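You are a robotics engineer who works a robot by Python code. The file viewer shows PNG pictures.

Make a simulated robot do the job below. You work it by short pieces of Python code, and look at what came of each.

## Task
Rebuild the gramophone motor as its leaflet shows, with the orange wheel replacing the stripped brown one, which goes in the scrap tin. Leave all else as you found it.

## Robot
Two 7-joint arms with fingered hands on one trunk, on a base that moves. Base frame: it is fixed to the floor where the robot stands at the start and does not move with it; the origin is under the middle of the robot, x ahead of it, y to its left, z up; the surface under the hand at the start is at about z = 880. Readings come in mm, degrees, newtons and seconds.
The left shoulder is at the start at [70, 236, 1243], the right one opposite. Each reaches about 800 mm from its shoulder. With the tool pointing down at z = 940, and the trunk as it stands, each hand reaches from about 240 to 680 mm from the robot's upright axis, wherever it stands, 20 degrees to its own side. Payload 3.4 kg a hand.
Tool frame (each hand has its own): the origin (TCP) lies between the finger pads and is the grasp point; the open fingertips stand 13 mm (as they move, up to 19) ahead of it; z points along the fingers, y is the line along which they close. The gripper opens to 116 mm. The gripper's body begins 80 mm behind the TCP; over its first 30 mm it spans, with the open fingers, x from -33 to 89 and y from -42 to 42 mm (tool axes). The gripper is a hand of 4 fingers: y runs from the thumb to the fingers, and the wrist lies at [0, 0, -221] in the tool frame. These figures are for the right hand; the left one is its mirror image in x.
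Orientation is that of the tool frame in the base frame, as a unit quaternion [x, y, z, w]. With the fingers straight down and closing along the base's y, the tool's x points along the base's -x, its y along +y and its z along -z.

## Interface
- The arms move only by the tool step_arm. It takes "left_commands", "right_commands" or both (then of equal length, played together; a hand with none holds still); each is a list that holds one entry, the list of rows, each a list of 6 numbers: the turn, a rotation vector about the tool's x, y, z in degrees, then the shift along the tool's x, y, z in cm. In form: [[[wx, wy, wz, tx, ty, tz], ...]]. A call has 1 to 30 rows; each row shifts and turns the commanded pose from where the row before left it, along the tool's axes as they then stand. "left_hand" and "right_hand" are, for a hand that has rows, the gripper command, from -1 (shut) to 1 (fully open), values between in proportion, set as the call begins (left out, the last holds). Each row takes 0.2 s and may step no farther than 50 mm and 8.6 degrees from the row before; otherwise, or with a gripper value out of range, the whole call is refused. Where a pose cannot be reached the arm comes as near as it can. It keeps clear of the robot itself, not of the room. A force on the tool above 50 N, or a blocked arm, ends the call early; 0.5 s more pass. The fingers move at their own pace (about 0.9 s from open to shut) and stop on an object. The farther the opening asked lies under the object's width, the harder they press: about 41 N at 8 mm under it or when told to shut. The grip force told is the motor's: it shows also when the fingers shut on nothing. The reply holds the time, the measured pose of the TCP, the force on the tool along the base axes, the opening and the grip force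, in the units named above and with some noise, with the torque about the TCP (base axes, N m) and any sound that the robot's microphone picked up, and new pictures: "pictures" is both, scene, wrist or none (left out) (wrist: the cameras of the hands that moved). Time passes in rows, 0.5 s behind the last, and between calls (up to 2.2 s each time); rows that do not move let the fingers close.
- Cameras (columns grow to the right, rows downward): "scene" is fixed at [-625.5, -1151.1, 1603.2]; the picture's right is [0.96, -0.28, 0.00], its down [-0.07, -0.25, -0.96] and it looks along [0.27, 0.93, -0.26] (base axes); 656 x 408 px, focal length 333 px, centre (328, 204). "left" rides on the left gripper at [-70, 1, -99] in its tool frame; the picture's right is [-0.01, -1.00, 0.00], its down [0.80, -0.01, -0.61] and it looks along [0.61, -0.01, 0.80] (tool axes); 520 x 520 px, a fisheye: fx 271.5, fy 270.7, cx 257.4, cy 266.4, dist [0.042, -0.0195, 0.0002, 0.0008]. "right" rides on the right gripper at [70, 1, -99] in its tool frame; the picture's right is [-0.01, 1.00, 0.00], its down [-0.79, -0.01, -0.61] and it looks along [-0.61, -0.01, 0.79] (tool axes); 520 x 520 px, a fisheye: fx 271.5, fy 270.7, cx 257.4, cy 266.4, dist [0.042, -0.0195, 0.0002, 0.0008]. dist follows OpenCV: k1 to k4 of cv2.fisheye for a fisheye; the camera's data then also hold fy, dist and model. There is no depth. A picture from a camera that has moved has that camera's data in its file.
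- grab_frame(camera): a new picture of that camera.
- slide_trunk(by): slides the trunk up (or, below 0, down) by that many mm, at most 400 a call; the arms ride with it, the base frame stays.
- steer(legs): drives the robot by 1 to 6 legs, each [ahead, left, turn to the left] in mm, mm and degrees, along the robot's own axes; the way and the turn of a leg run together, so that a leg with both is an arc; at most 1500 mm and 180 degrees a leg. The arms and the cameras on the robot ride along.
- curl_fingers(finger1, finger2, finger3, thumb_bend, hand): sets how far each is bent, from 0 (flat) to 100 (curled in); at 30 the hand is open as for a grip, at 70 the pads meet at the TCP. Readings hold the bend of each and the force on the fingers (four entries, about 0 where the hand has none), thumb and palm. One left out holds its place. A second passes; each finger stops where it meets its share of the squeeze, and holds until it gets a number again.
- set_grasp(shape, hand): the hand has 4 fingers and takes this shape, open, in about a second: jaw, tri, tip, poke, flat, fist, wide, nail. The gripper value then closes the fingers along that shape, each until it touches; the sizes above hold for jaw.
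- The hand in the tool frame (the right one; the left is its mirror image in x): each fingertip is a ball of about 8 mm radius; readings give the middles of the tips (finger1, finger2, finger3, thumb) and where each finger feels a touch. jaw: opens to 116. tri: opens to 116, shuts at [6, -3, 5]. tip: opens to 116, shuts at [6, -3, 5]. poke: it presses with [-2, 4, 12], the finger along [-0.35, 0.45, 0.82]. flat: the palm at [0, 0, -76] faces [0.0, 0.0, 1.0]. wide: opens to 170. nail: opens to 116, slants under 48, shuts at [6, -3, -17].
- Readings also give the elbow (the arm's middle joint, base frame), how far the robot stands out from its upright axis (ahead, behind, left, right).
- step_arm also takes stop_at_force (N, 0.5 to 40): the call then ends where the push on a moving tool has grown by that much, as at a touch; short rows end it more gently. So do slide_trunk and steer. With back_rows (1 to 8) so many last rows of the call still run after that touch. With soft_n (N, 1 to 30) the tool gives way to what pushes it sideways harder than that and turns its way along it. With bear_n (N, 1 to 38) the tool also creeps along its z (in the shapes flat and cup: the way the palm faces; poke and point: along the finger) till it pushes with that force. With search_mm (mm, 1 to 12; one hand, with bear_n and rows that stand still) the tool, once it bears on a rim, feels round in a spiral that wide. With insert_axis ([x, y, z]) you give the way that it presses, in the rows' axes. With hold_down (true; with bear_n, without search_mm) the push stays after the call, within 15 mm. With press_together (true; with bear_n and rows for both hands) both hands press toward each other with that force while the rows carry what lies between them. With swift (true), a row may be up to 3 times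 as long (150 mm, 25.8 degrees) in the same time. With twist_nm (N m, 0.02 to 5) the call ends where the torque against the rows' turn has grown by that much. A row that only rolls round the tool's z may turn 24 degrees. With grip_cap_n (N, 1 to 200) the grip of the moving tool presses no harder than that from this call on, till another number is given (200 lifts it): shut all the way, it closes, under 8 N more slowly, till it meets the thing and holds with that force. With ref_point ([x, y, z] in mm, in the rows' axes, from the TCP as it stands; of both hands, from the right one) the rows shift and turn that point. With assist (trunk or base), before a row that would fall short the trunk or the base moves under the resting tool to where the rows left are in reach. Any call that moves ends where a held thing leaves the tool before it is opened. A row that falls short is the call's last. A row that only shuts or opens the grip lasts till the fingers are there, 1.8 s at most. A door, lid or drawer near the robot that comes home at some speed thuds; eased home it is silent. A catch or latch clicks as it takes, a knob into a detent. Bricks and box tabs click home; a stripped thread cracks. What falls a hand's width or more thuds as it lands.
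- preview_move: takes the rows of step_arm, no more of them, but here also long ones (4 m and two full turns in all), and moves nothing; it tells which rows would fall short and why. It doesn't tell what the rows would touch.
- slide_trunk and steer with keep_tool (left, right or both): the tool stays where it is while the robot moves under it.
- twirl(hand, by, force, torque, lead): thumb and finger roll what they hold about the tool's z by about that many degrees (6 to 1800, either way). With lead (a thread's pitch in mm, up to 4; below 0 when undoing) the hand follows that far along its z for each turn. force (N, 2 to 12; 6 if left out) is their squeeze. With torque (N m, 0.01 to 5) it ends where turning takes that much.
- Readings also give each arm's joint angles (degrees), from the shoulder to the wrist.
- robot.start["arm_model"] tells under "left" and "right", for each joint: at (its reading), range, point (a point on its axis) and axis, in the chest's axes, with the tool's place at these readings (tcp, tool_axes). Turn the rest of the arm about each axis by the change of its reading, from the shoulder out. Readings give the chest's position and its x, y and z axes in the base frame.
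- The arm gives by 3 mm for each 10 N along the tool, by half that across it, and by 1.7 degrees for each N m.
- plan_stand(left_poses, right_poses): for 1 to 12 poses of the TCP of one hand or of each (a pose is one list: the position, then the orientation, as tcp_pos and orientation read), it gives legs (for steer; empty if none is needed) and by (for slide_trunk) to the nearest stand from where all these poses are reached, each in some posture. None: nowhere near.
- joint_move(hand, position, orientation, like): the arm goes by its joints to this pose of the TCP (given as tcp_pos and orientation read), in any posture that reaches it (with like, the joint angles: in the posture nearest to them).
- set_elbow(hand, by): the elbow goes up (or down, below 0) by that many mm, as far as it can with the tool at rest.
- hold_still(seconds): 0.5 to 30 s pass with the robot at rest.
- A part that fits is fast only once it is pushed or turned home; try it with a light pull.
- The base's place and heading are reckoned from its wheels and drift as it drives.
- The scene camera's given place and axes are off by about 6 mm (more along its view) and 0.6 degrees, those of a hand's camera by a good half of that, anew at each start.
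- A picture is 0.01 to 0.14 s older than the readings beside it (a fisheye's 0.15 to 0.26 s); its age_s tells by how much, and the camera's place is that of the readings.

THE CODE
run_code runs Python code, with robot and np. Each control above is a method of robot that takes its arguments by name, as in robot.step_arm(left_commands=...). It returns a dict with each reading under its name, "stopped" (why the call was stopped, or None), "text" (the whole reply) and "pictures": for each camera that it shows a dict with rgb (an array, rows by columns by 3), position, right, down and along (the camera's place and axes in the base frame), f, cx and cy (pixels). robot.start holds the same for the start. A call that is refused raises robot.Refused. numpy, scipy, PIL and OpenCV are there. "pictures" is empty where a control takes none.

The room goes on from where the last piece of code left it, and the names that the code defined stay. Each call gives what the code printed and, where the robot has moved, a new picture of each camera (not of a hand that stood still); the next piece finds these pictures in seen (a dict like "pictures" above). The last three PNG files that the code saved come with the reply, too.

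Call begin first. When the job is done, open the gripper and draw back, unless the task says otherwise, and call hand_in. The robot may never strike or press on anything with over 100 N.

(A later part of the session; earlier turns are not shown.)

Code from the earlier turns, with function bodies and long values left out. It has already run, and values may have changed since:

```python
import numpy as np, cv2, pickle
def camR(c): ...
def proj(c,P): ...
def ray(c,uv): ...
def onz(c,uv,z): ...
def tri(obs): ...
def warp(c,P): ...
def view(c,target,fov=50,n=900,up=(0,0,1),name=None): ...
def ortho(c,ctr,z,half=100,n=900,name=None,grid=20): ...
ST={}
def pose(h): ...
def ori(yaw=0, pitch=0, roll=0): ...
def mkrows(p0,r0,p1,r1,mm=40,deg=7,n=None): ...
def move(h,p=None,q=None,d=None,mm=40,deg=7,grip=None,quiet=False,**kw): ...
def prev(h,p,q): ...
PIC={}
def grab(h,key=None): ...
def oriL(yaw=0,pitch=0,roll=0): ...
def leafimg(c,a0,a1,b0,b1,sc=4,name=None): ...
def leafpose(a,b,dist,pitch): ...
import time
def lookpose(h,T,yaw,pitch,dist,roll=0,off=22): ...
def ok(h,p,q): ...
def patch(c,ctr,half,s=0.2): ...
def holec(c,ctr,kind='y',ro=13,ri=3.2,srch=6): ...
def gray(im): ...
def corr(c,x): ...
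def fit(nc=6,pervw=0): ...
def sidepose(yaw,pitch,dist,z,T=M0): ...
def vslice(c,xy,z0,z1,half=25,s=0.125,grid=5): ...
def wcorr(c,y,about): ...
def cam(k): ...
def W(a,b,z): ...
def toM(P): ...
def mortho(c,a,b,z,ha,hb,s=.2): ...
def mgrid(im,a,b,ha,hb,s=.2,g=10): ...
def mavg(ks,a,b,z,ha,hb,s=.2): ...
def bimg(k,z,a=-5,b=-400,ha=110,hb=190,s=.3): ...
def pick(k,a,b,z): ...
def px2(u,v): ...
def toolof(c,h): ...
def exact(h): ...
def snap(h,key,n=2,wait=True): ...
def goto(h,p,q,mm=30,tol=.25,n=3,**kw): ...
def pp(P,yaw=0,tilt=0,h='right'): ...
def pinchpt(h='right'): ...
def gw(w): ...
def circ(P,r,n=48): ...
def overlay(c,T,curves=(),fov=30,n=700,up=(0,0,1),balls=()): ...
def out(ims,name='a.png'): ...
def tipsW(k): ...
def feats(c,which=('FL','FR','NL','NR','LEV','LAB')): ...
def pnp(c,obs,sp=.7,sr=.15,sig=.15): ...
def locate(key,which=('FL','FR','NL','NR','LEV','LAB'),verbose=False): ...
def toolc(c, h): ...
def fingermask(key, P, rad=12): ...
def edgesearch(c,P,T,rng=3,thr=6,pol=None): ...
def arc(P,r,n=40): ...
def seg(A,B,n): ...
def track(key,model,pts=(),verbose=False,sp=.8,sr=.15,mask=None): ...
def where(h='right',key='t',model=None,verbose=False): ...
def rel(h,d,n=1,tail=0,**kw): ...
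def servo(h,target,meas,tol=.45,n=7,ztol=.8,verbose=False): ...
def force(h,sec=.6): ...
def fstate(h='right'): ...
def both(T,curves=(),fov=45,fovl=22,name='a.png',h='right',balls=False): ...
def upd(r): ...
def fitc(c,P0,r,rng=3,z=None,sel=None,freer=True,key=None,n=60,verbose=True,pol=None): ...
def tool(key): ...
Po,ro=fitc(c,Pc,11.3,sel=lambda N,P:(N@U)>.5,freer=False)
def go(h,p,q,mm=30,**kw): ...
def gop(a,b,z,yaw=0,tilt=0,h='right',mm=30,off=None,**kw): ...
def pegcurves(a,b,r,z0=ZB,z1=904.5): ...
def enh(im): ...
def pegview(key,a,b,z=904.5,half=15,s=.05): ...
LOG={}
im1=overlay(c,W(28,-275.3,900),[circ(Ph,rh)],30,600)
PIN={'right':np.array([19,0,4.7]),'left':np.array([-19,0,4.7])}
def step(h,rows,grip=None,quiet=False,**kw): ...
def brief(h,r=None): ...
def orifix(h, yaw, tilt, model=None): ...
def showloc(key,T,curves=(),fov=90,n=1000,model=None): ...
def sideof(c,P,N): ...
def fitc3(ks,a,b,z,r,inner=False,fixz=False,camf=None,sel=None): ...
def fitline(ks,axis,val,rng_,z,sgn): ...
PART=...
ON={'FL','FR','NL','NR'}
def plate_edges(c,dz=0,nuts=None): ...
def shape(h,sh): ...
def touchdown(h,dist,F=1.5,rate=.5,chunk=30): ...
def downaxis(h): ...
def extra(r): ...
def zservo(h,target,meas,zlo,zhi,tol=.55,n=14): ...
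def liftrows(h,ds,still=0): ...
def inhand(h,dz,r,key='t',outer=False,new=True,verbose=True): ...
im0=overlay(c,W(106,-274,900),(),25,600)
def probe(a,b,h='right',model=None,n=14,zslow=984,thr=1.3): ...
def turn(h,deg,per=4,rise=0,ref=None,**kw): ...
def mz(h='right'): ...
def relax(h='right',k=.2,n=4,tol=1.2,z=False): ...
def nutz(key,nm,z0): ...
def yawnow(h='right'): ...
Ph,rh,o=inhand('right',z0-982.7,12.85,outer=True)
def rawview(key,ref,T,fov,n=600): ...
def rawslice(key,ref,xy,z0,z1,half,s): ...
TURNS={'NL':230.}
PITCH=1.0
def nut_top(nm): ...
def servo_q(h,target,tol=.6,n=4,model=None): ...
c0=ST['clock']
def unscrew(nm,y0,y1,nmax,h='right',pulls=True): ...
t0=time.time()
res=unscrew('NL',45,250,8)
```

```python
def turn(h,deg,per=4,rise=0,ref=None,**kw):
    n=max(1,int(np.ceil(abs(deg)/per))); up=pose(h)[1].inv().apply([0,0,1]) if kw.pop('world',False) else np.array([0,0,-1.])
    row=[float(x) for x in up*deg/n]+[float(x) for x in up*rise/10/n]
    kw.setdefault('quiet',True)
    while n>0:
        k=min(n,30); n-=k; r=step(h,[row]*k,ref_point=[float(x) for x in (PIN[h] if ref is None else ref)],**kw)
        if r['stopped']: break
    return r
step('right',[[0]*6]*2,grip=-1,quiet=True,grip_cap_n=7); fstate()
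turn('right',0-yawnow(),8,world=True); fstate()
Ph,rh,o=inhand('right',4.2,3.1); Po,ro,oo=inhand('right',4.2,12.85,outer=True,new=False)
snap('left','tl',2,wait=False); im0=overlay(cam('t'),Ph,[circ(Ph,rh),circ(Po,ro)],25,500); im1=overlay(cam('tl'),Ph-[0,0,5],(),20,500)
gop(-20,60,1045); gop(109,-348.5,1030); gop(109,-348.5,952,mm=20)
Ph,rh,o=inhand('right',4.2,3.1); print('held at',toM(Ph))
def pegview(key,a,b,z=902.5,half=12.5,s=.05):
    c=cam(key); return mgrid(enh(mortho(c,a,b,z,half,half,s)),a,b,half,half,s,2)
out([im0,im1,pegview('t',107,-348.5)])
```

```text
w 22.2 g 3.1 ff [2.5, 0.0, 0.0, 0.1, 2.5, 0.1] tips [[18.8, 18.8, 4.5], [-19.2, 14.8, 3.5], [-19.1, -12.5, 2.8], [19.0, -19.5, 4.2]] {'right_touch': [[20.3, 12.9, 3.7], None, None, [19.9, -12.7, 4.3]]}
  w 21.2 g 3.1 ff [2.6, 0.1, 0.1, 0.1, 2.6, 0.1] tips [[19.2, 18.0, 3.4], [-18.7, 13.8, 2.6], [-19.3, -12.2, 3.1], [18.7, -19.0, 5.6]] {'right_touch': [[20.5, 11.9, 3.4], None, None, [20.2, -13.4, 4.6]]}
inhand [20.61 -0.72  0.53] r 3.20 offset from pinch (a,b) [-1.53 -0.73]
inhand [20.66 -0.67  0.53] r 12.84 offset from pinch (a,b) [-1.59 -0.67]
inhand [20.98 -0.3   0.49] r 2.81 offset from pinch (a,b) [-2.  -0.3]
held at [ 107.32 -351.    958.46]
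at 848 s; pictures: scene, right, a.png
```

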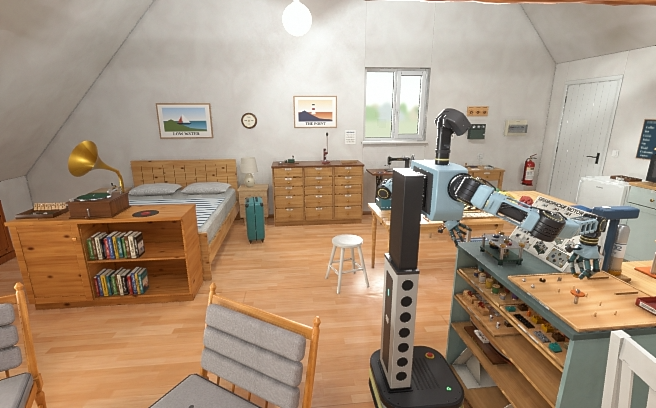

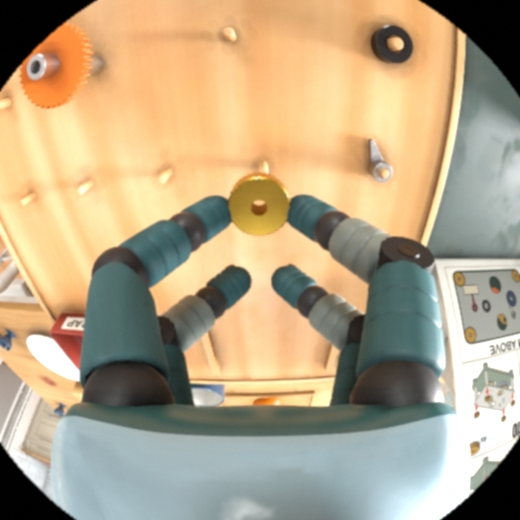

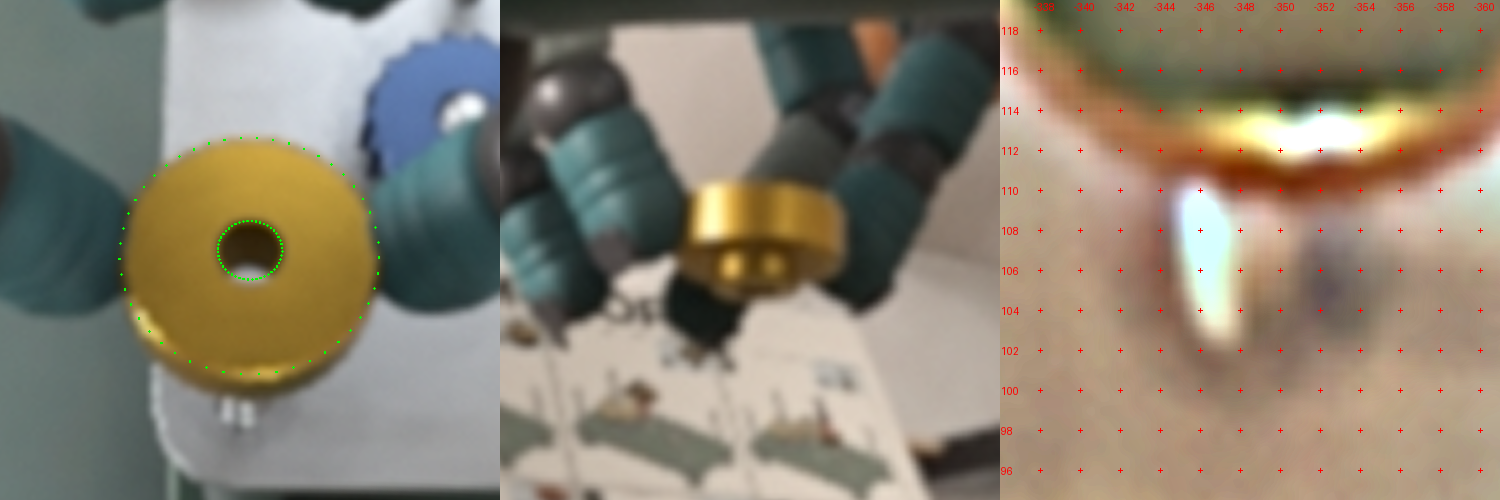

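```python
rel('right',(.2,3.5,-37),5)
hit=touchdown('right',24,F=1.5,rate=.8); print(hit,pinchpt(),force('right')); fstate()
c=snap('right','t'); out([overlay(c,W(108,-348,900),(),30,600)])
```

```text
STOP: stopped in row 8 (right hand): the force on the tool changed by as much as was asked; the commanded pose now l
True [ 109.49 -346.69  914.44] [-0.12 -0.43  0.3 ]
  w 20.6 g 3.0 ff [2.3, 0.0, 0.1, 0.0, 2.6, 0.0] tips [[18.6, 18.9, 3.7], [-18.7, 12.9, 3.0], [-19.3, -11.7, 3.6], [18.5, -18.7, 3.9]] {'right_touch': [[19.9, 12.1, 3.8], None, None, [20.0, -13.1, 4.8]]}
at 853 s; pictures: scene, right, a.png
```

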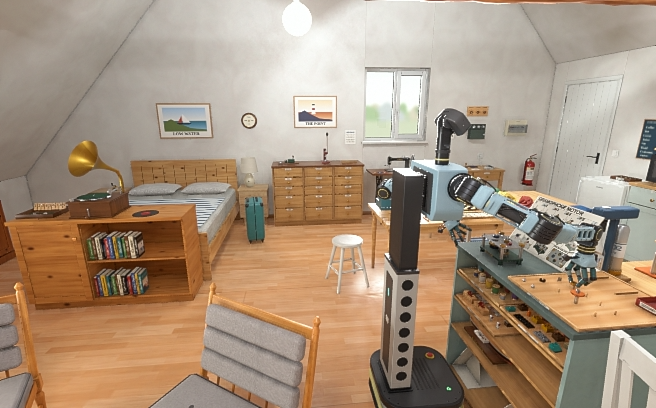

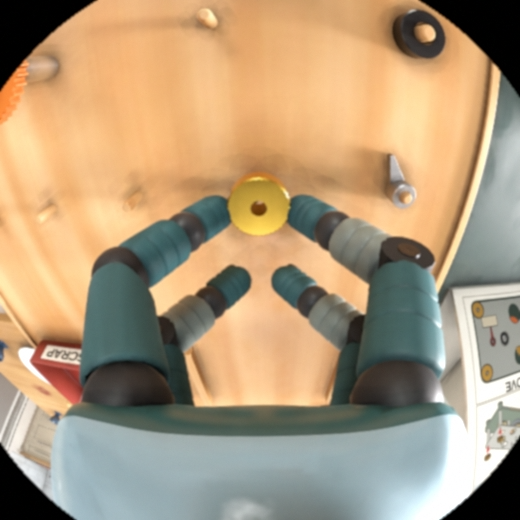

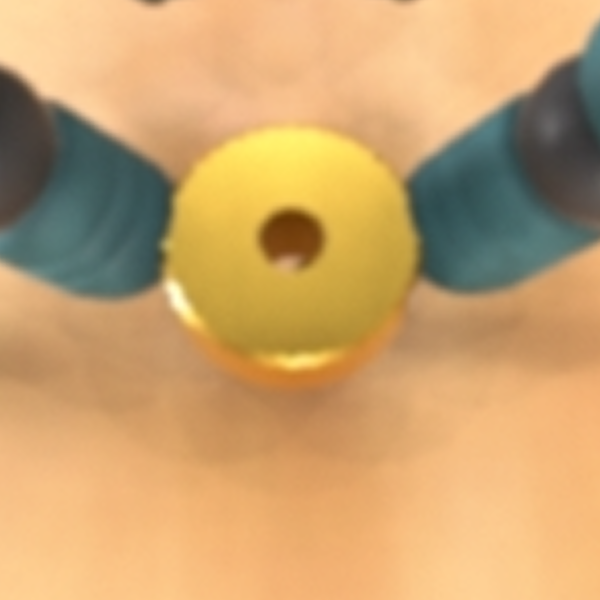

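```python
def feel(h,offsets,depth=3.5,F=2.,lift=1.5,zgoal=None):
    cur=np.zeros(2)
    for o in offsets:
        d=np.array(o)-cur; cur=np.array(o,float)
        if np.any(d): rel(h,(0,0,lift)); rel(h,(d[0],d[1],0))
        n=int((depth+lift)/.5); r=rel(h,(0,0,-(depth+lift)),n,tail=1,stop_at_force=F)
        P=pinchpt(h); Fz=ST[h+'_contact_force']; print('  feel',o,P,Fz,'stopped' if r['stopped'] else 'went')
        if (not r['stopped'] and Fz[2]<F) or (zgoal is not None and P[2]<zgoal): return True
    return False
print(feel('right',[(0,0),(0,-.9),(.9,0),(0,.9),(-.9,0),(-.9,-.9),(.9,-.9),(.9,.9),(-.9,.9)],zgoal=911.5)); fstate()
c=snap('right','t'); out([overlay(c,W(108,-348,900),(),30,600)])
```

```text
STOP: stopped in row 6 (right hand): the force on the tool changed by as much as was asked; the commanded pose now l
  feel (0, 0) [ 110.8  -348.14  912.84] [0.2, 0.1, 1.2] stopped
  STOP: stopped in row 8 (right hand): the force on the tool changed by as much as was asked; the commanded pose now l
  feel (0, -0.9) [ 110.69 -346.96  913.76] [0.9, 0.2, 0.2] stopped
  STOP: stopped in row 7 (right hand): the force on the tool changed by as much as was asked; the commanded pose now l
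  feel (0.9, 0) [ 112.07 -347.38  913.48] [0.4, 0.1, 0.4] stopped
  STOP: stopped in row 7 (right hand): the force on the tool changed by as much as was asked; the commanded pose now l
  feel (0, 0.9) [ 109.73 -346.03  913.12] [0.4, 0.0, 1.1] stopped
  STOP: stopped in row 7 (right hand): the force on the tool changed by as much as was asked; the commanded pose now l
  feel (-0.9, 0) [ 109.75 -346.28  912.48] [-0.3, -0.5, 0.2] stopped
  STOP: stopped in row 6 (right hand): the force on the tool changed by as much as was asked; the commanded pose now l
  feel (-0.9, -0.9) [ 109.32 -347.09  913.53] [0.7, -0.2, 0.3] stopped
  STOP: stopped in row 7 (right hand): the force on the tool changed by as much as was asked; the commanded pose now l
  feel (0.9, -0.9) [ 111.52 -346.47  912.91] [-0.1, -0.6, -0.6] stopped
  STOP: stopped in row 7 (right hand): the force on the tool changed by as much as was asked; the commanded pose now l
  feel (0.9, 0.9) [ 111.55 -345.6   912.45] [0.5, -0.6, 1.3] stopped
  STOP: stopped in row 5 (right hand): the force on the tool changed by as much as was asked; the commanded pose now l
  feel (-0.9, 0.9) [ 109.72 -344.97  914.05] [0.2, 0.7, 0.4] stopped
False
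  w 18.3 g 3.2 ff [2.7, 0.0, 0.0, 0.0, 2.6, 0.0] tips [[19.3, 17.9, 5.1], [-19.1, 12.4, 3.2], [-19.3, -11.1, 2.0], [18.8, -18.7, 5.5]] {'right_touch': [[20.1, 12.9, 4.8], None, None, [19.6, -11.8, 5.1]]}
at 883 s; pictures: scene, a.png
```

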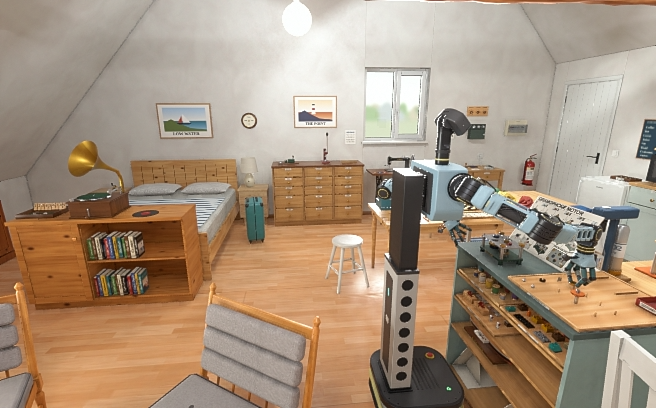

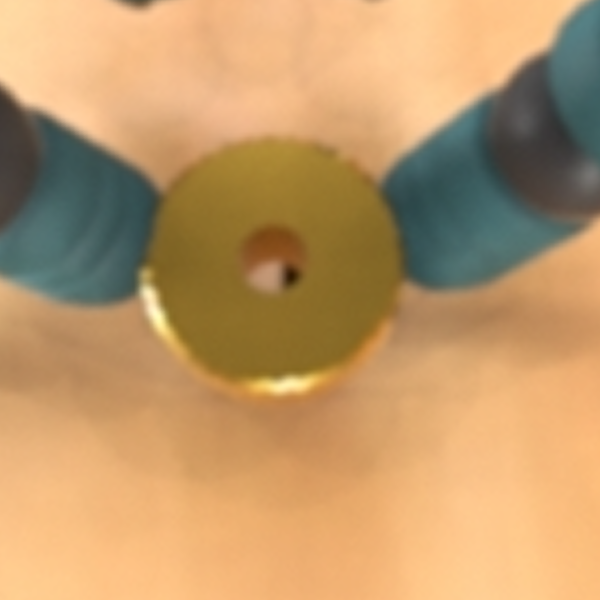

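```python
rel('right',(0,0,15),3); gop(155,-350,925,mm=15); gop(155,-350,906,mm=10)
hit=touchdown('right',14,F=1.5,rate=.6); print(hit,pinchpt(),force('right')); LOG['NL_put']=pinchpt()
step('right',[[0]*6]*2,grip=gw(36),quiet=True); rel('right',(0,0,25),3)
c=snap('right','NL_parked'); Po,ro=fitc(c,W(153,-350,902),12.85,rng=5,sel=lambda N,P:sideof(c,P,N)<-.1,freer=False); Ph,rh=fitc(c,Po,3.1)
out([overlay(c,W(154,-350,900),[circ(Po,ro),circ(Ph,rh)],30,600)])
```

```text
STOP: stopped in row 17 (right hand): the force on the tool changed by as much as was asked; the commanded pose now 
True [ 155.79 -351.67  896.99] [0.18 0.14 0.1 ]
fitc [ 151.67 -351.74  902.  ] r 12.55 n 29 med 0.06
fitc [ 151.89 -351.99  902.  ] r 3.11 n 60 med 0.03
at 895 s; pictures: scene, right, a.png
```

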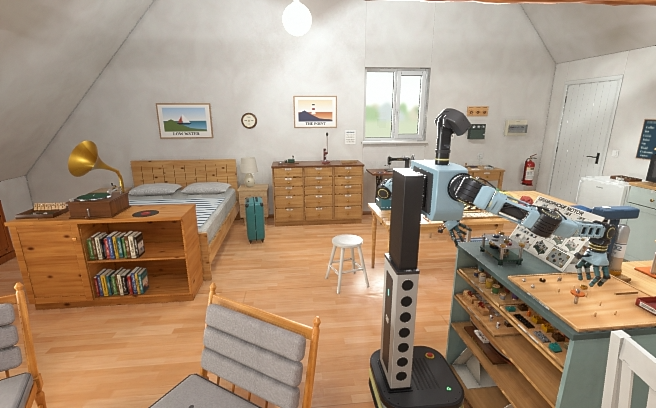

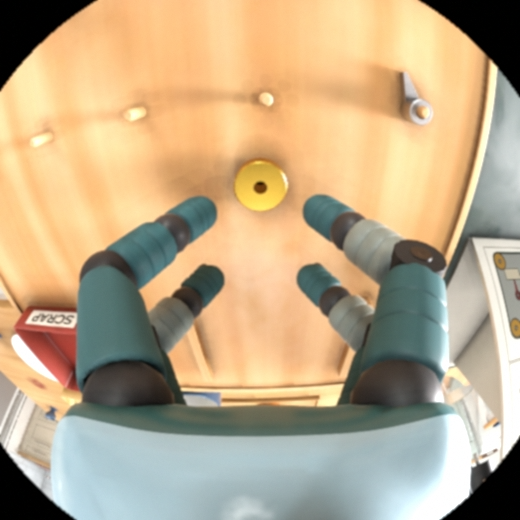

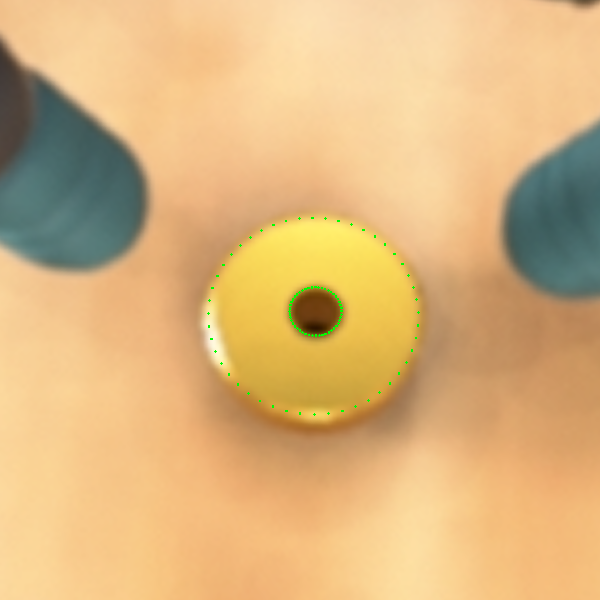

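```python
ZB=888.6
def fingerpts(yf,yr):
    P=[]
    for x,y in((19,yf),(-19,yr)):
        for sg in(1,-1):
            T=np.array([x,sg*y,4.7]); K=np.array([x,sg*(y*.65+36),-34]); B=np.array([x,sg*32,-80])
            for s_ in np.linspace(0,1,12): P.append([*(T+(K-T)*s_),7.8+1.4*s_])
            for s_ in np.linspace(0,1,5): P.append([*(K+(B-K)*s_),11])
            for dx in(-4,4): P.append([x+dx,sg*(y+2.9),12.1,1.2])
    return np.array(P)
def clearance(a,b,z,yaw,tilt,states,obs,h='right',pin=(19,0,4.7)):
    q=ori(yaw,tilt); best=(99,None)
    for yf,yr in states:
        F=fingerpts(yf,yr); X=q.apply(F[:,:3]-np.array(pin))+[a,b,z]
        for nm,(oa,ob,r,zt) in obs.items():
            dr=np.maximum(np.hypot(X[:,0]-oa,X[:,1]-ob)-r,0); dz=np.maximum(X[:,2]-zt,0); d=(np.hypot(dr,dz)-F[:,3]).min()
            if d<best[0]: best=(round(d,1),nm)
    return best
OB=dict(bush=(3,-31.1,11.7,989),spindle=(3,-31.1,5,1008.5),FR=(47.9,-83,13,985.4),NR=(-47.9,-83,13,985.4),FL=(47.9,83,13,985.4),ratchet=(-4,47.6,16,983),ppin=(26.8,44.4,2.6,984))
ARM={'arm%d'%i:(4-d,-60.9,3.2-i*.3,977.5) for i,d in enumerate((8,12,16,20,24))}
for tilt in(0,6,12):
    print(tilt,[(y,clearance(4,-60.9,982.4,y,tilt,[(18,18),(12,5.5),(14,12)],{**OB,**ARM})) for y in range(-15,300,5) if clearance(4,-60.9,982.4,y,tilt,[(18,18),(12,5.5),(14,12)],{**OB,**ARM})[0]>-.5])
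```

```text
0 []
6 []
12 [(40, (np.float64(-0.3), 'bush'))]
at 895 s; pictures: none, as the robot has not moved
```

```python
OB2={k:v for k,v in OB.items() if k not in('FR','NR')}; OB2.update(sFR=(47.9,-83,3,984),sNR=(-47.9,-83,3,984))
for nm,ob in(('nuts on',OB),('nuts off',OB2)):
    res=[(clearance(4,-60.9,982.5,y,t,[(16.8,16.8),(12,5.5),(14,12)],{**ob,**ARM}),y,t) for y in range(-15,300,5) for t in(0,6,12,18)]
    res.sort(key=lambda x:-x[0][0]); print(nm,[(float(c[0]),c[1],y,t) for c,y,t in res[:10]])
for nm in('NR','FR','FL'):
    ob={k:v for k,v in {**OB,**ARM,'lever':(4,-60.9,7,984)}.items() if k!=nm}
    print(nm,[y for y in range(-20,320,10) if clearance(*PART[nm],982.7,y,0,[(24.5,24.5),(18.5,5.5),(19,14)],ob)[0]>2.5])
```

```text
nuts on [(-0.1, 'bush', 40, 12), (-0.4, 'bush', 145, 18), (-0.5, 'spindle', 40, 18), (-0.5, 'bush', 145, 12), (-0.6, 'bush', 40, 6), (-1.0, 'bush', 145, 6), (-1.0, 'arm0', 230, 18), (-1.3, 'bush', 40, 0), (-1.3, 'bush', 140, 12), (-1.4, 'bush', 35, 18)]
nuts off [(-0.1, 'bush', 40, 12), (-0.4, 'bush', 145, 18), (-0.5, 'spindle', 40, 18), (-0.5, 'bush', 145, 12), (-0.5, 'arm0', 225, 0), (-0.5, 'arm0', 225, 6), (-0.6, 'bush', 40, 6), (-0.8, 'bush', 225, 12), (-1.0, 'bush', 145, 6), (-1.0, 'arm0', 230, 0)]
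NR [110, 120, 130, 140, 150, 160, 170, 180, 190, 200, 210, 220, 230, 240, 250, 260, 270, 280, 290, 300, 310]
FR [-20, -10, 0, 10, 20, 30, 40, 50, 60, 210, 220, 230, 240, 250, 260, 270, 280, 290, 300, 310]
FL [-20, -10, 0, 10, 20, 30, 40, 50, 60, 70, 80, 90, 100, 110, 120, 130, 140, 150, 300, 310]
at 895 s; pictures: none, as the robot has not moved
```

```python
def gripnut(nm,yaw,cap=12,z=982.5):
    ON.discard(nm)
    gop(*PART[nm],1000,yaw,0,mm=12); orifix('right',yaw,0)
    servo_q('right',(*PART[nm],988),n=1)
    zservo('right',(*PART[nm],z),lambda:where()[0],z-.4,z+.5,tol=.6,n=8)
    for w,cp in((25,6),(12,cap)):
        step('right',[[0]*6]*2,grip=gw(w),quiet=True,grip_cap_n=cp)
        if ST['right_contact_force'][2]>4: break
    print(ST['right_contact_force']); fstate()
gop(150,-350,1035); gop(-40,-110,1035,65); step('right',[[0]*6],grip=gw(34),quiet=True); gop(*PART['NR'],1030,130,0)
gripnut('NR',130); print(relax())
for i in range(4):
    rel('right',(0,0,1.5)); print(ST['right_contact_force'],ST.get('right_touch'))
    if ST['right_contact_force'][2]<-4.5: break
print(where()[0]); both(W(*PART['NR'],984),fov=40,fovl=15)
```

```text
zservo 4 [-48.01 -82.67 982.14] Fz 0.5
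[0.6, 0.4, -0.3]
  w 17.4 g 12.1 ff [12.4, 0.0, 0.0, 0.1, 12.5, 0.1] tips [[19.3, 17.7, 4.6], [-18.9, 6.6, 1.1], [-18.9, -6.4, -0.9], [17.7, -17.0, 4.5]] {'right_touch': [[18.4, 13.3, 4.8], None, None, [18.9, -12.3, 3.7]]}
[-0.33 -0.37  0.5 ]
[-0.6, -1.1, -2.6] [[18.4, 12.6, 5.2], None, None, [19.3, -12.1, 3.7]]
[0.2, -0.2, -4.9] [[18.4, 12.9, 4.7], None, None, [19.1, -13.3, 5.0]]
[-48.26 -82.77 983.61]
at 916 s; pictures: scene, right, a.png
```

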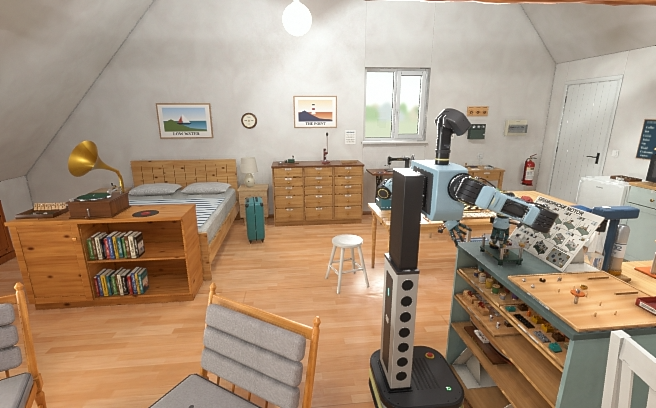

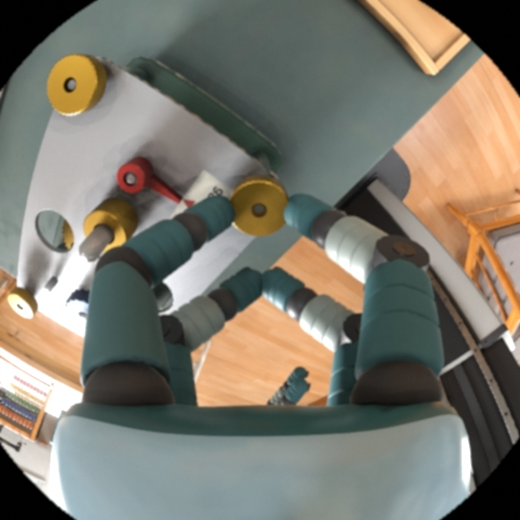

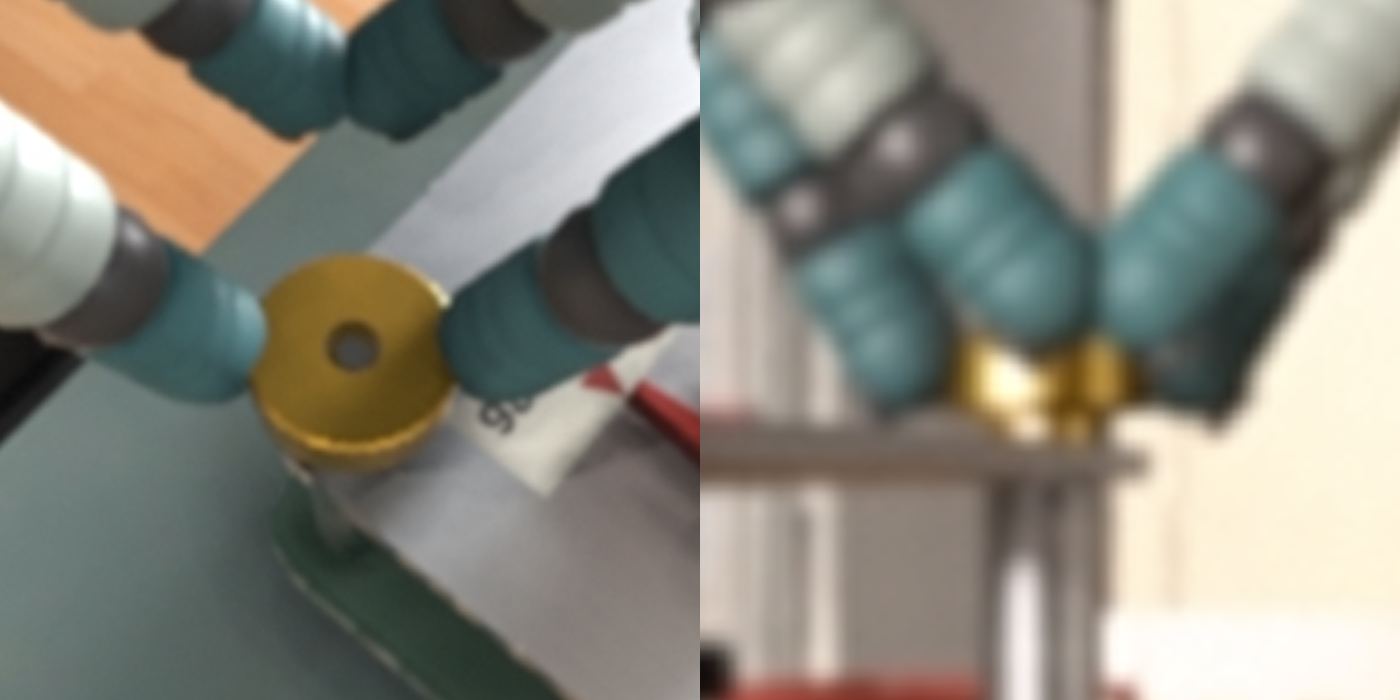

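```python
rel('right',(0,0,2)); print(ST['right_contact_force'],ST.get('right_touch')); F=ST['right_contact_force'][2]
if F<-3: rel('right',(0,0,-5)); print(ST['right_contact_force'],ST.get('right_touch'))
print(where()[0]); both(W(*PART['NR'],984),fov=40,fovl=15)
```

```text
[2.1, -0.7, -8.1] [[18.5, 11.3, 5.3], None, None, [19.2, -12.7, 4.7]]
[-1.5, -0.6, 2.5] [[18.4, 13.1, 4.1], None, None, [19.0, -13.7, 5.1]]
[-47.95 -82.97 983.31]
at 918 s; pictures: scene, a.png
```

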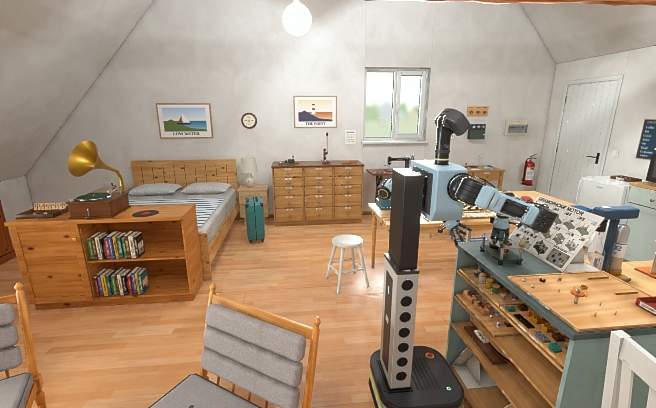

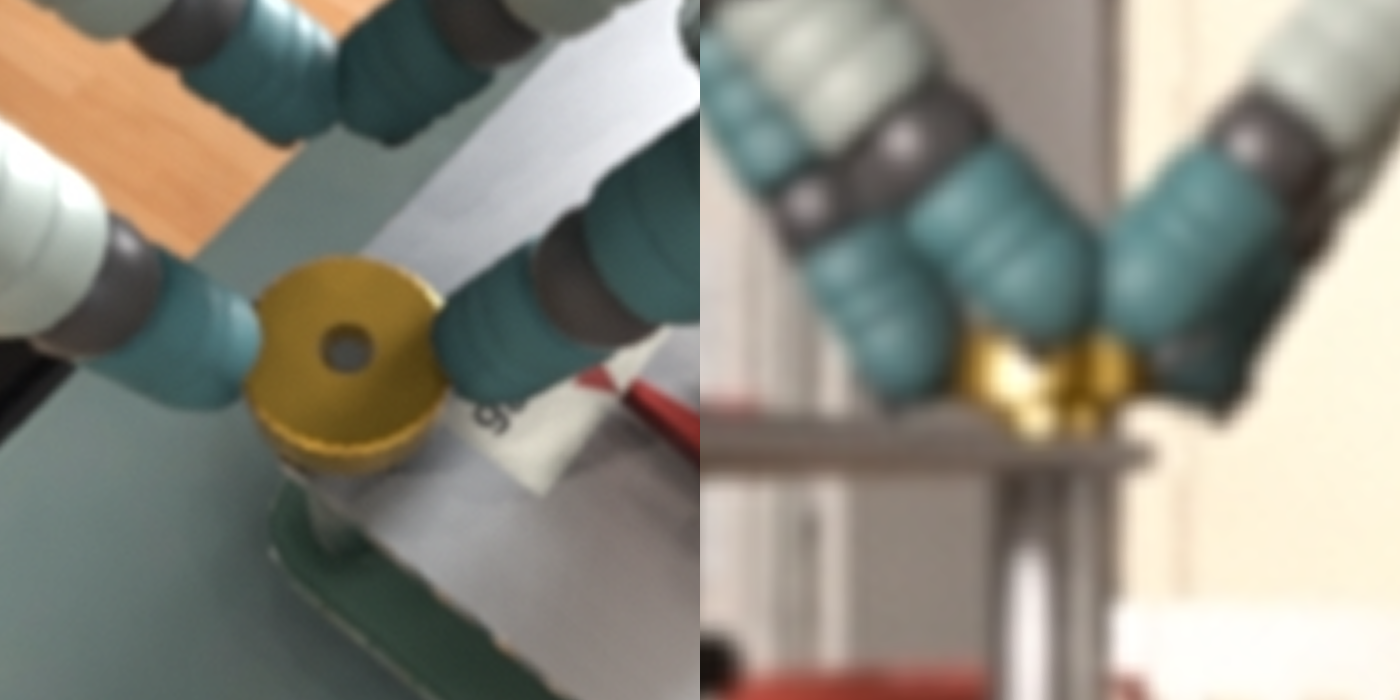

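```python
step('right',[[0]*6],grip=gw(33),quiet=True); snap('left','nr0',3)
servo_q('right',(*PART['NR'],982.7)); step('right',[[0]*6]*3,grip=gw(12),quiet=True,grip_cap_n=10); print(relax(),mz())
ya=yawnow()
for i in range(6):
    r=turn('right',4,4,twist_nm=.3); print(ST['right_contact_force'],'Mz',mz(),ST['right_finger forces'],ST.get('right_touch'))
    if r['stopped']: break
TURNS['NR']=yawnow()-ya
if not r['stopped']:
    step('right',[[0]*6],grip=gw(33),quiet=True)
    print(unscrew('NR',120,300,4,pulls=2.0))
    turn('right',130-yawnow(),14,world=True,swift=True)
snap('left','tl',3); out([rawslice(k,'ls2',W(*PART['NR'],0),962,1002,20,.07) for k in('ls2','nr0','tl')])
```

```text
[ 0.63 -0.08 -0.6 ] 0.012
[0.5, -0.7, 0.4] Mz -0.021 [10.0, 0.0, 0.0, 0.0, 9.8, 0.0] [[17.9, 13.8, 4.1], None, None, [18.5, -11.7, 3.8]]
[1.5, -0.7, -1.9] Mz -0.035 [9.3, 0.0, 0.0, 0.0, 10.0, 0.0] [[18.1, 12.9, 4.8], None, None, [18.8, -12.0, 3.9]]
[0.0, 0.0, -0.6] Mz -0.03 [9.9, 0.1, 0.1, 0.0, 9.9, 0.0] [[17.7, 14.0, 4.1], None, None, [19.7, -12.5, 4.1]]
[-1.0, 0.6, -0.7] Mz -0.045 [9.6, 0.0, 0.1, 0.0, 10.2, 0.0] [[18.3, 14.2, 4.3], None, None, [17.9, -12.1, 3.8]]
[-1.2, 0.5, -1.0] Mz -0.052 [10.0, 0.1, 0.1, 0.0, 9.5, 0.0] [[17.9, 13.7, 4.9], None, None, [17.4, -11.3, 3.8]]
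[-1.2, 1.0, -1.0] Mz -0.011 [9.8, 0.1, 0.1, 0.0, 9.4, 0.1] [[18.0, 13.8, 6.0], None, None, [17.3, -10.7, 4.2]]
NR turns 0.57 F [ 1.1 -1.2  2. ] Mz -0.037 pull 0.0 ff 7.3 e [-0.18  0.17 -0.23]
NR turns 1.07 F [ 1.1  0.7 -0.7] Mz -0.056 pull 0.0 ff 7.1 e [-0.24  0.37 -0.12]
NR turns 1.57 F [ 0.4 -0.5  0.8] Mz 0.004 pull 0.0 ff 7.3 e [-0.18  0.45 -0.04]
NR turns 2.07 F [ 0.4 -0.8  0.5] Mz -0.018 pull -4.3 ff 6.2 e [-0.1  -0.28 -0.54]
on
at 985 s; pictures: scene, right, a.png
```

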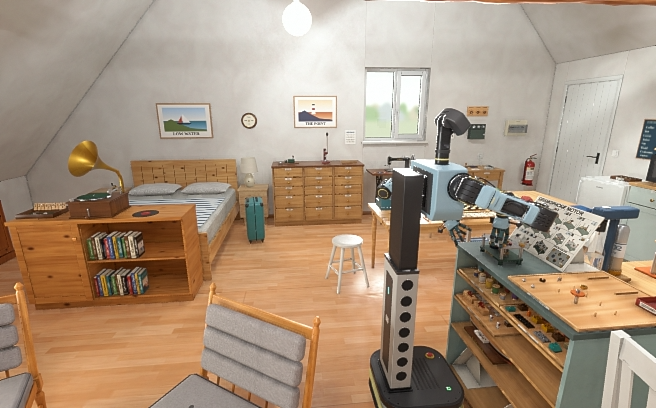

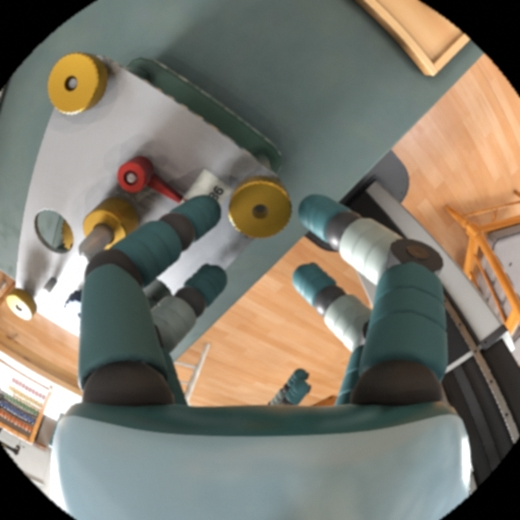

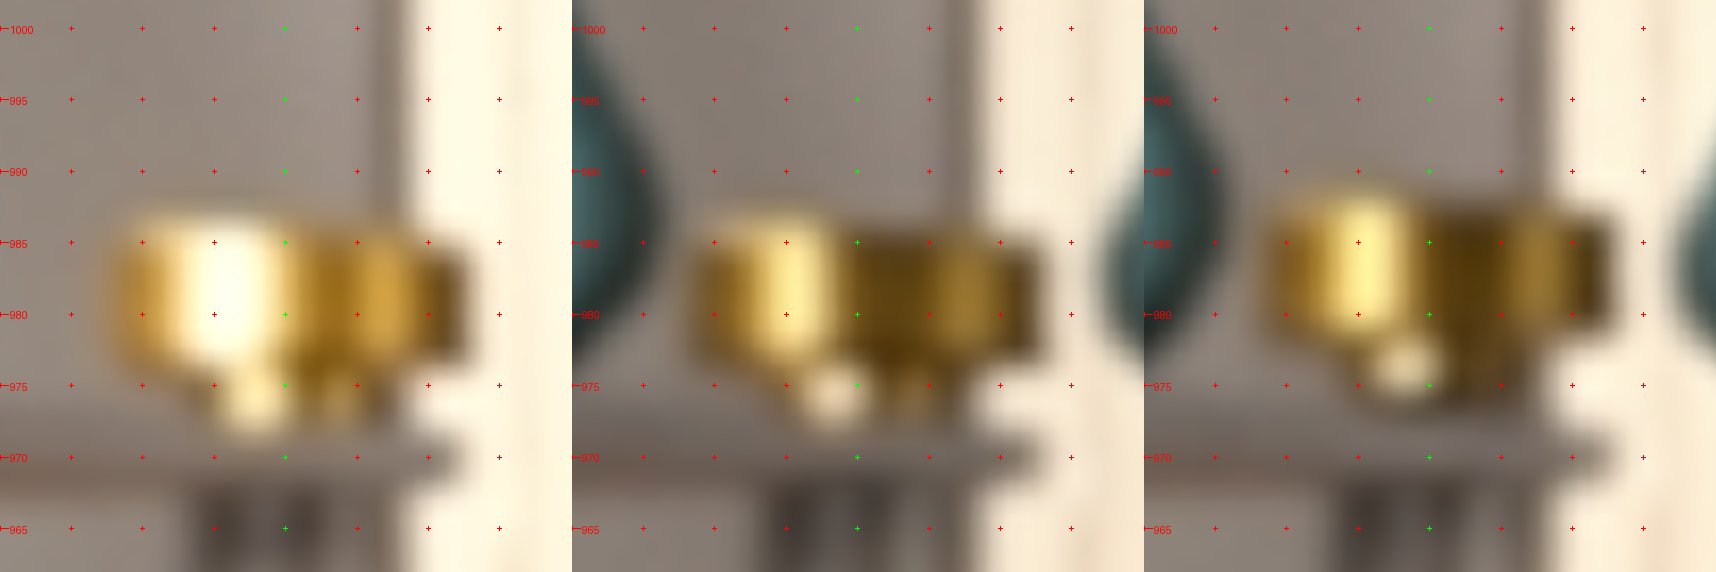

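```python
t0=time.time(); res=unscrew('NR',120,300,8,pulls=3.7); print(res,time.time()-t0); fstate()
snap('left','tl',2); out([rawslice(k,'ls2',W(*PART['NR'],0),962,1007,20,.08) for k in('ls2','tl')])
```

```text
NR turns 2.57 F [ 0.3 -2.7  1.7] Mz 0.019 pull 0.0 ff 7.3 e [ 0.28 -0.01  0.01]
NR turns 3.07 F [-2.3  0.1  0.7] Mz -0.021 pull 0.0 ff 5.9 e [-0.09 -0.25  0.43]
NR turns 3.57 F [ 0.3 -1.  -0.5] Mz -0.001 pull 0.0 ff 6.5 e [ 0.1  -1.1   0.29]
NR turns 4.07 F [ 2.2 -2.9  0.3] Mz -0.018 pull -4.8 ff 7.5 e [-0.14 -0.15  0.01]
   more [-0.71 -0.55 -0.3 ] [ 0.57 -0.3  -0.3 ] [[18.2, 12.8, 4.2], None, None, [19.3, -13.0, 3.6]]
NR turns 4.57
free? 152.47400450706482
  w 20.4 g 7.4 ff [6.8, 0.1, 0.0, 0.0, 6.7, 0.1] tips [[19.1, 18.9, 4.8], [-19.5, 9.3, 1.1], [-19.3, -7.4, 0.9], [18.8, -18.5, 4.0]] {'right_touch': [[18.2, 12.8, 4.2], None, None, [19.3, -13.0, 3.6]]}
at 1053 s; pictures: scene, right, a.png
```

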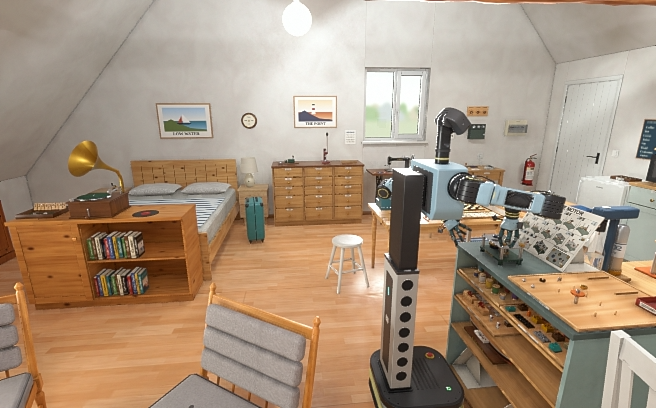

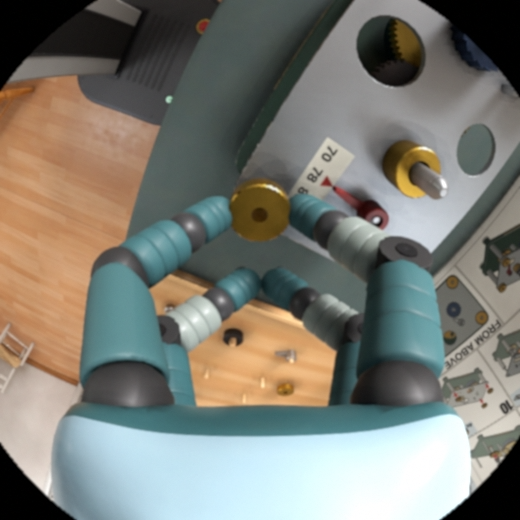

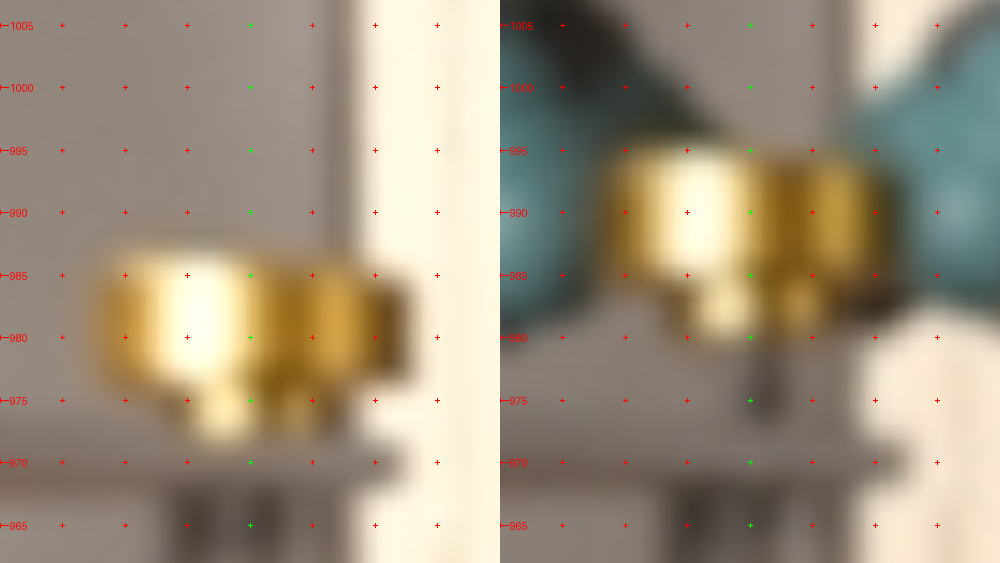

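```python
PARK={'NL':(152,-352)}
def parkflat(nm,a,b):
    r=rel('right',(0,0,14),7,stop_at_force=3)
    if r['stopped']: return None
    rel('right',(0,0,36),3); turn('right',0-yawnow(),8,world=True); fstate()
    gop(a,b,1035); gop(a,b,925,mm=25); gop(a,b,905,mm=10)
    hit=touchdown('right',14,F=1.5,rate=.6); LOG[nm+'_put']=pinchpt(); print(hit,LOG[nm+'_put'],ST['right_contact_force'])
    step('right',[[0]*6]*2,grip=gw(36),quiet=True); rel('right',(0,0,25),3)
    c=snap('right',nm+'_parked'); Ph,rh=fitc(c,W(a,b,ZB+12.4),3.1,rng=6); PARK[nm]=tuple(toM(Ph)[:2])
    im=overlay(c,W(a,b,900),[circ(Ph,rh),circ(Ph,12.85)],35,600); gop(a,b,1035); return im
im0=parkflat('NR',155,-420)
step('right',[[0]*6],grip=gw(18.5),quiet=True); gop(0,-200,1040,0); turn('right',225,8,world=True); gop(*PART['lever'],1030,225,3)
gop(*PART['lever'],1003,225,3,mm=10); print(orifix('right',225,3)); print(servo_q('right',(*PART['lever'],992),tol=.5))
c=PIC['t']['loc']; out([im0,overlay(c,W(*PART['lever'],982),[circ(W(*PART['lever'],984),6.8)],40,600)])
```

```text
w 19.4 g 6.9 ff [6.8, 0.0, 0.1, 0.0, 6.8, 0.1] tips [[19.1, 18.9, 4.8], [-19.5, 9.3, 1.1], [-19.3, -7.4, 0.9], [18.8, -18.5, 4.0]] {'right_touch': [[18.2, 12.9, 5.0], None, None, [18.7, -12.6, 4.6]]}
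  STOP: stopped in row 14 (right hand): the force on the tool changed by as much as was asked; the commanded pose now 
True [ 153.46 -421.06  898.49] [-0.1, 0.1, -1.3]
fitc [ 153.93 -420.83  901.  ] r 3.18 n 60 med 0.02
[0.08 0.01 0.54]
[ 0.28  0.33 -0.36]
at 1096 s; pictures: scene, right, a.png
```

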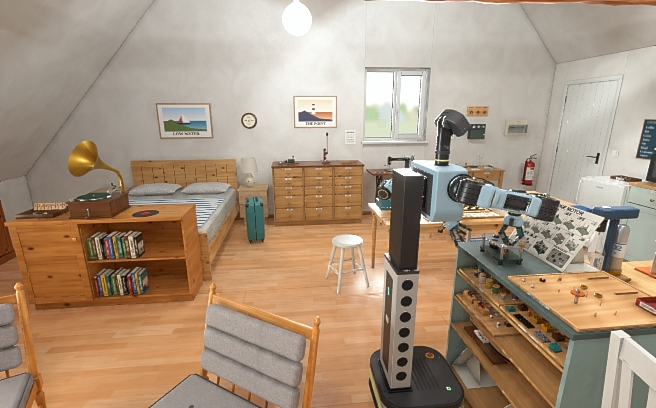

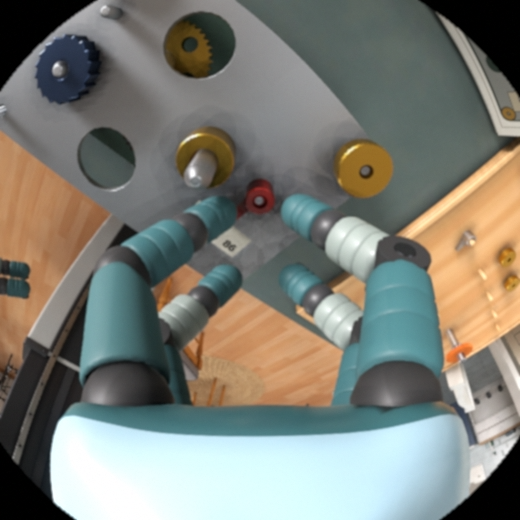

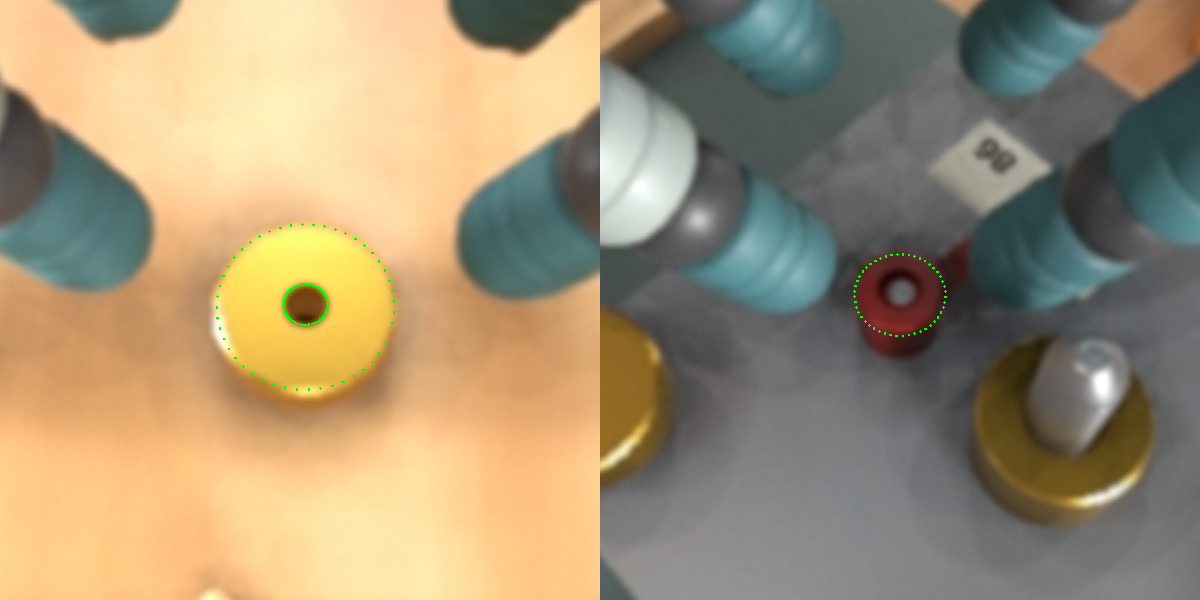

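```python
def lowgrip(a,b,z,ws,caps,model=None,lo=-.3,hi=.35):
    servo_q('right',(a,b,z+3.5),n=2,model=model); print(ST['right_contact_force'])
    zservo('right',(a,b,z),lambda:where(model=model)[0],z+lo,z+hi,n=14)
    for w,cap in zip(ws,caps):
        step('right',[[0]*6],grip=gw(w),quiet=True,grip_cap_n=cap); print(w,ST['right_contact_force']); fstate()
        if ST['right_contact_force'][2]>4: return False
    return min(ST['right_finger forces'][0],ST['right_finger forces'][4])>3
g=lowgrip(*PART['lever'],982.35,(13,9,5),(6,6,9))
snap('right','lever_grip',1)
if g: r=step('right',liftrows('right',[3,3])); fstate()
print(where()[0]); out([overlay(cam('lever_grip'),W(*PART['lever'],983),(),35,600),overlay(PIC['t']['loc'],W(*PART['lever'],988),(),35,600)])
```

```text
[0.5, 0.3, 0.5]
zservo 4 [  4.31 -60.58 982.33] Fz 0.1
13 [-0.3, -0.2, -0.6]
  w 12.8 g 5.0 ff [4.0, 0.0, 0.0, 0.0, 4.1, 0.0] tips [[18.9, 12.3, 4.6], [-18.8, 7.6, 2.0], [-19.0, -6.6, 1.9], [18.4, -13.0, 3.4]] {'right_touch': [[17.5, 5.9, 4.4], None, None, [19.3, -6.7, 4.2]]}
9 [-0.2, -0.3, 0.3]
  w 12.2 g 6.0 ff [4.7, 0.0, 0.1, 0.0, 4.6, 0.1] tips [[18.9, 12.3, 4.6], [-18.4, 7.0, 1.8], [-19.8, -6.7, 2.1], [18.4, -13.0, 3.4]] {'right_touch': [[18.0, 5.0, 4.2], None, None, [19.6, -6.8, 3.4]]}
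5 [-0.7, -0.9, 0.1]
  w 10.4 g 8.8 ff [7.4, 0.1, 0.1, 0.0, 7.6, 0.0] tips [[18.9, 12.3, 4.6], [-19.5, 6.1, 1.6], [-19.8, -6.7, 2.1], [17.9, -12.0, 4.0]] {'right_touch': [[17.6, 5.9, 4.5], None, None, [18.4, -6.4, 4.3]]}
right p [627.4  63.6 993.7] zax [-0.04 -0.03 -1.  ] yaw -146.3 F [1.0, -0.4, 1.4] M [0.0, 0.02, -0.02] w 9.4 g 9.8 t 1105.7 
  w 9.4 g 9.8 ff [7.8, 0.0, 0.1, 0.1, 8.0, 0.0] tips [[18.9, 12.3, 4.6], [-19.5, 6.1, 1.6], [-19.8, -6.7, 2.1], [17.9, -12.0, 4.0]] {'right_touch': [[17.9, 5.7, 4.2], None, None, [19.0, -6.8, 4.1]]}
[  4.21 -60.71 988.16]
at 1106 s; pictures: scene, right, a.png
```

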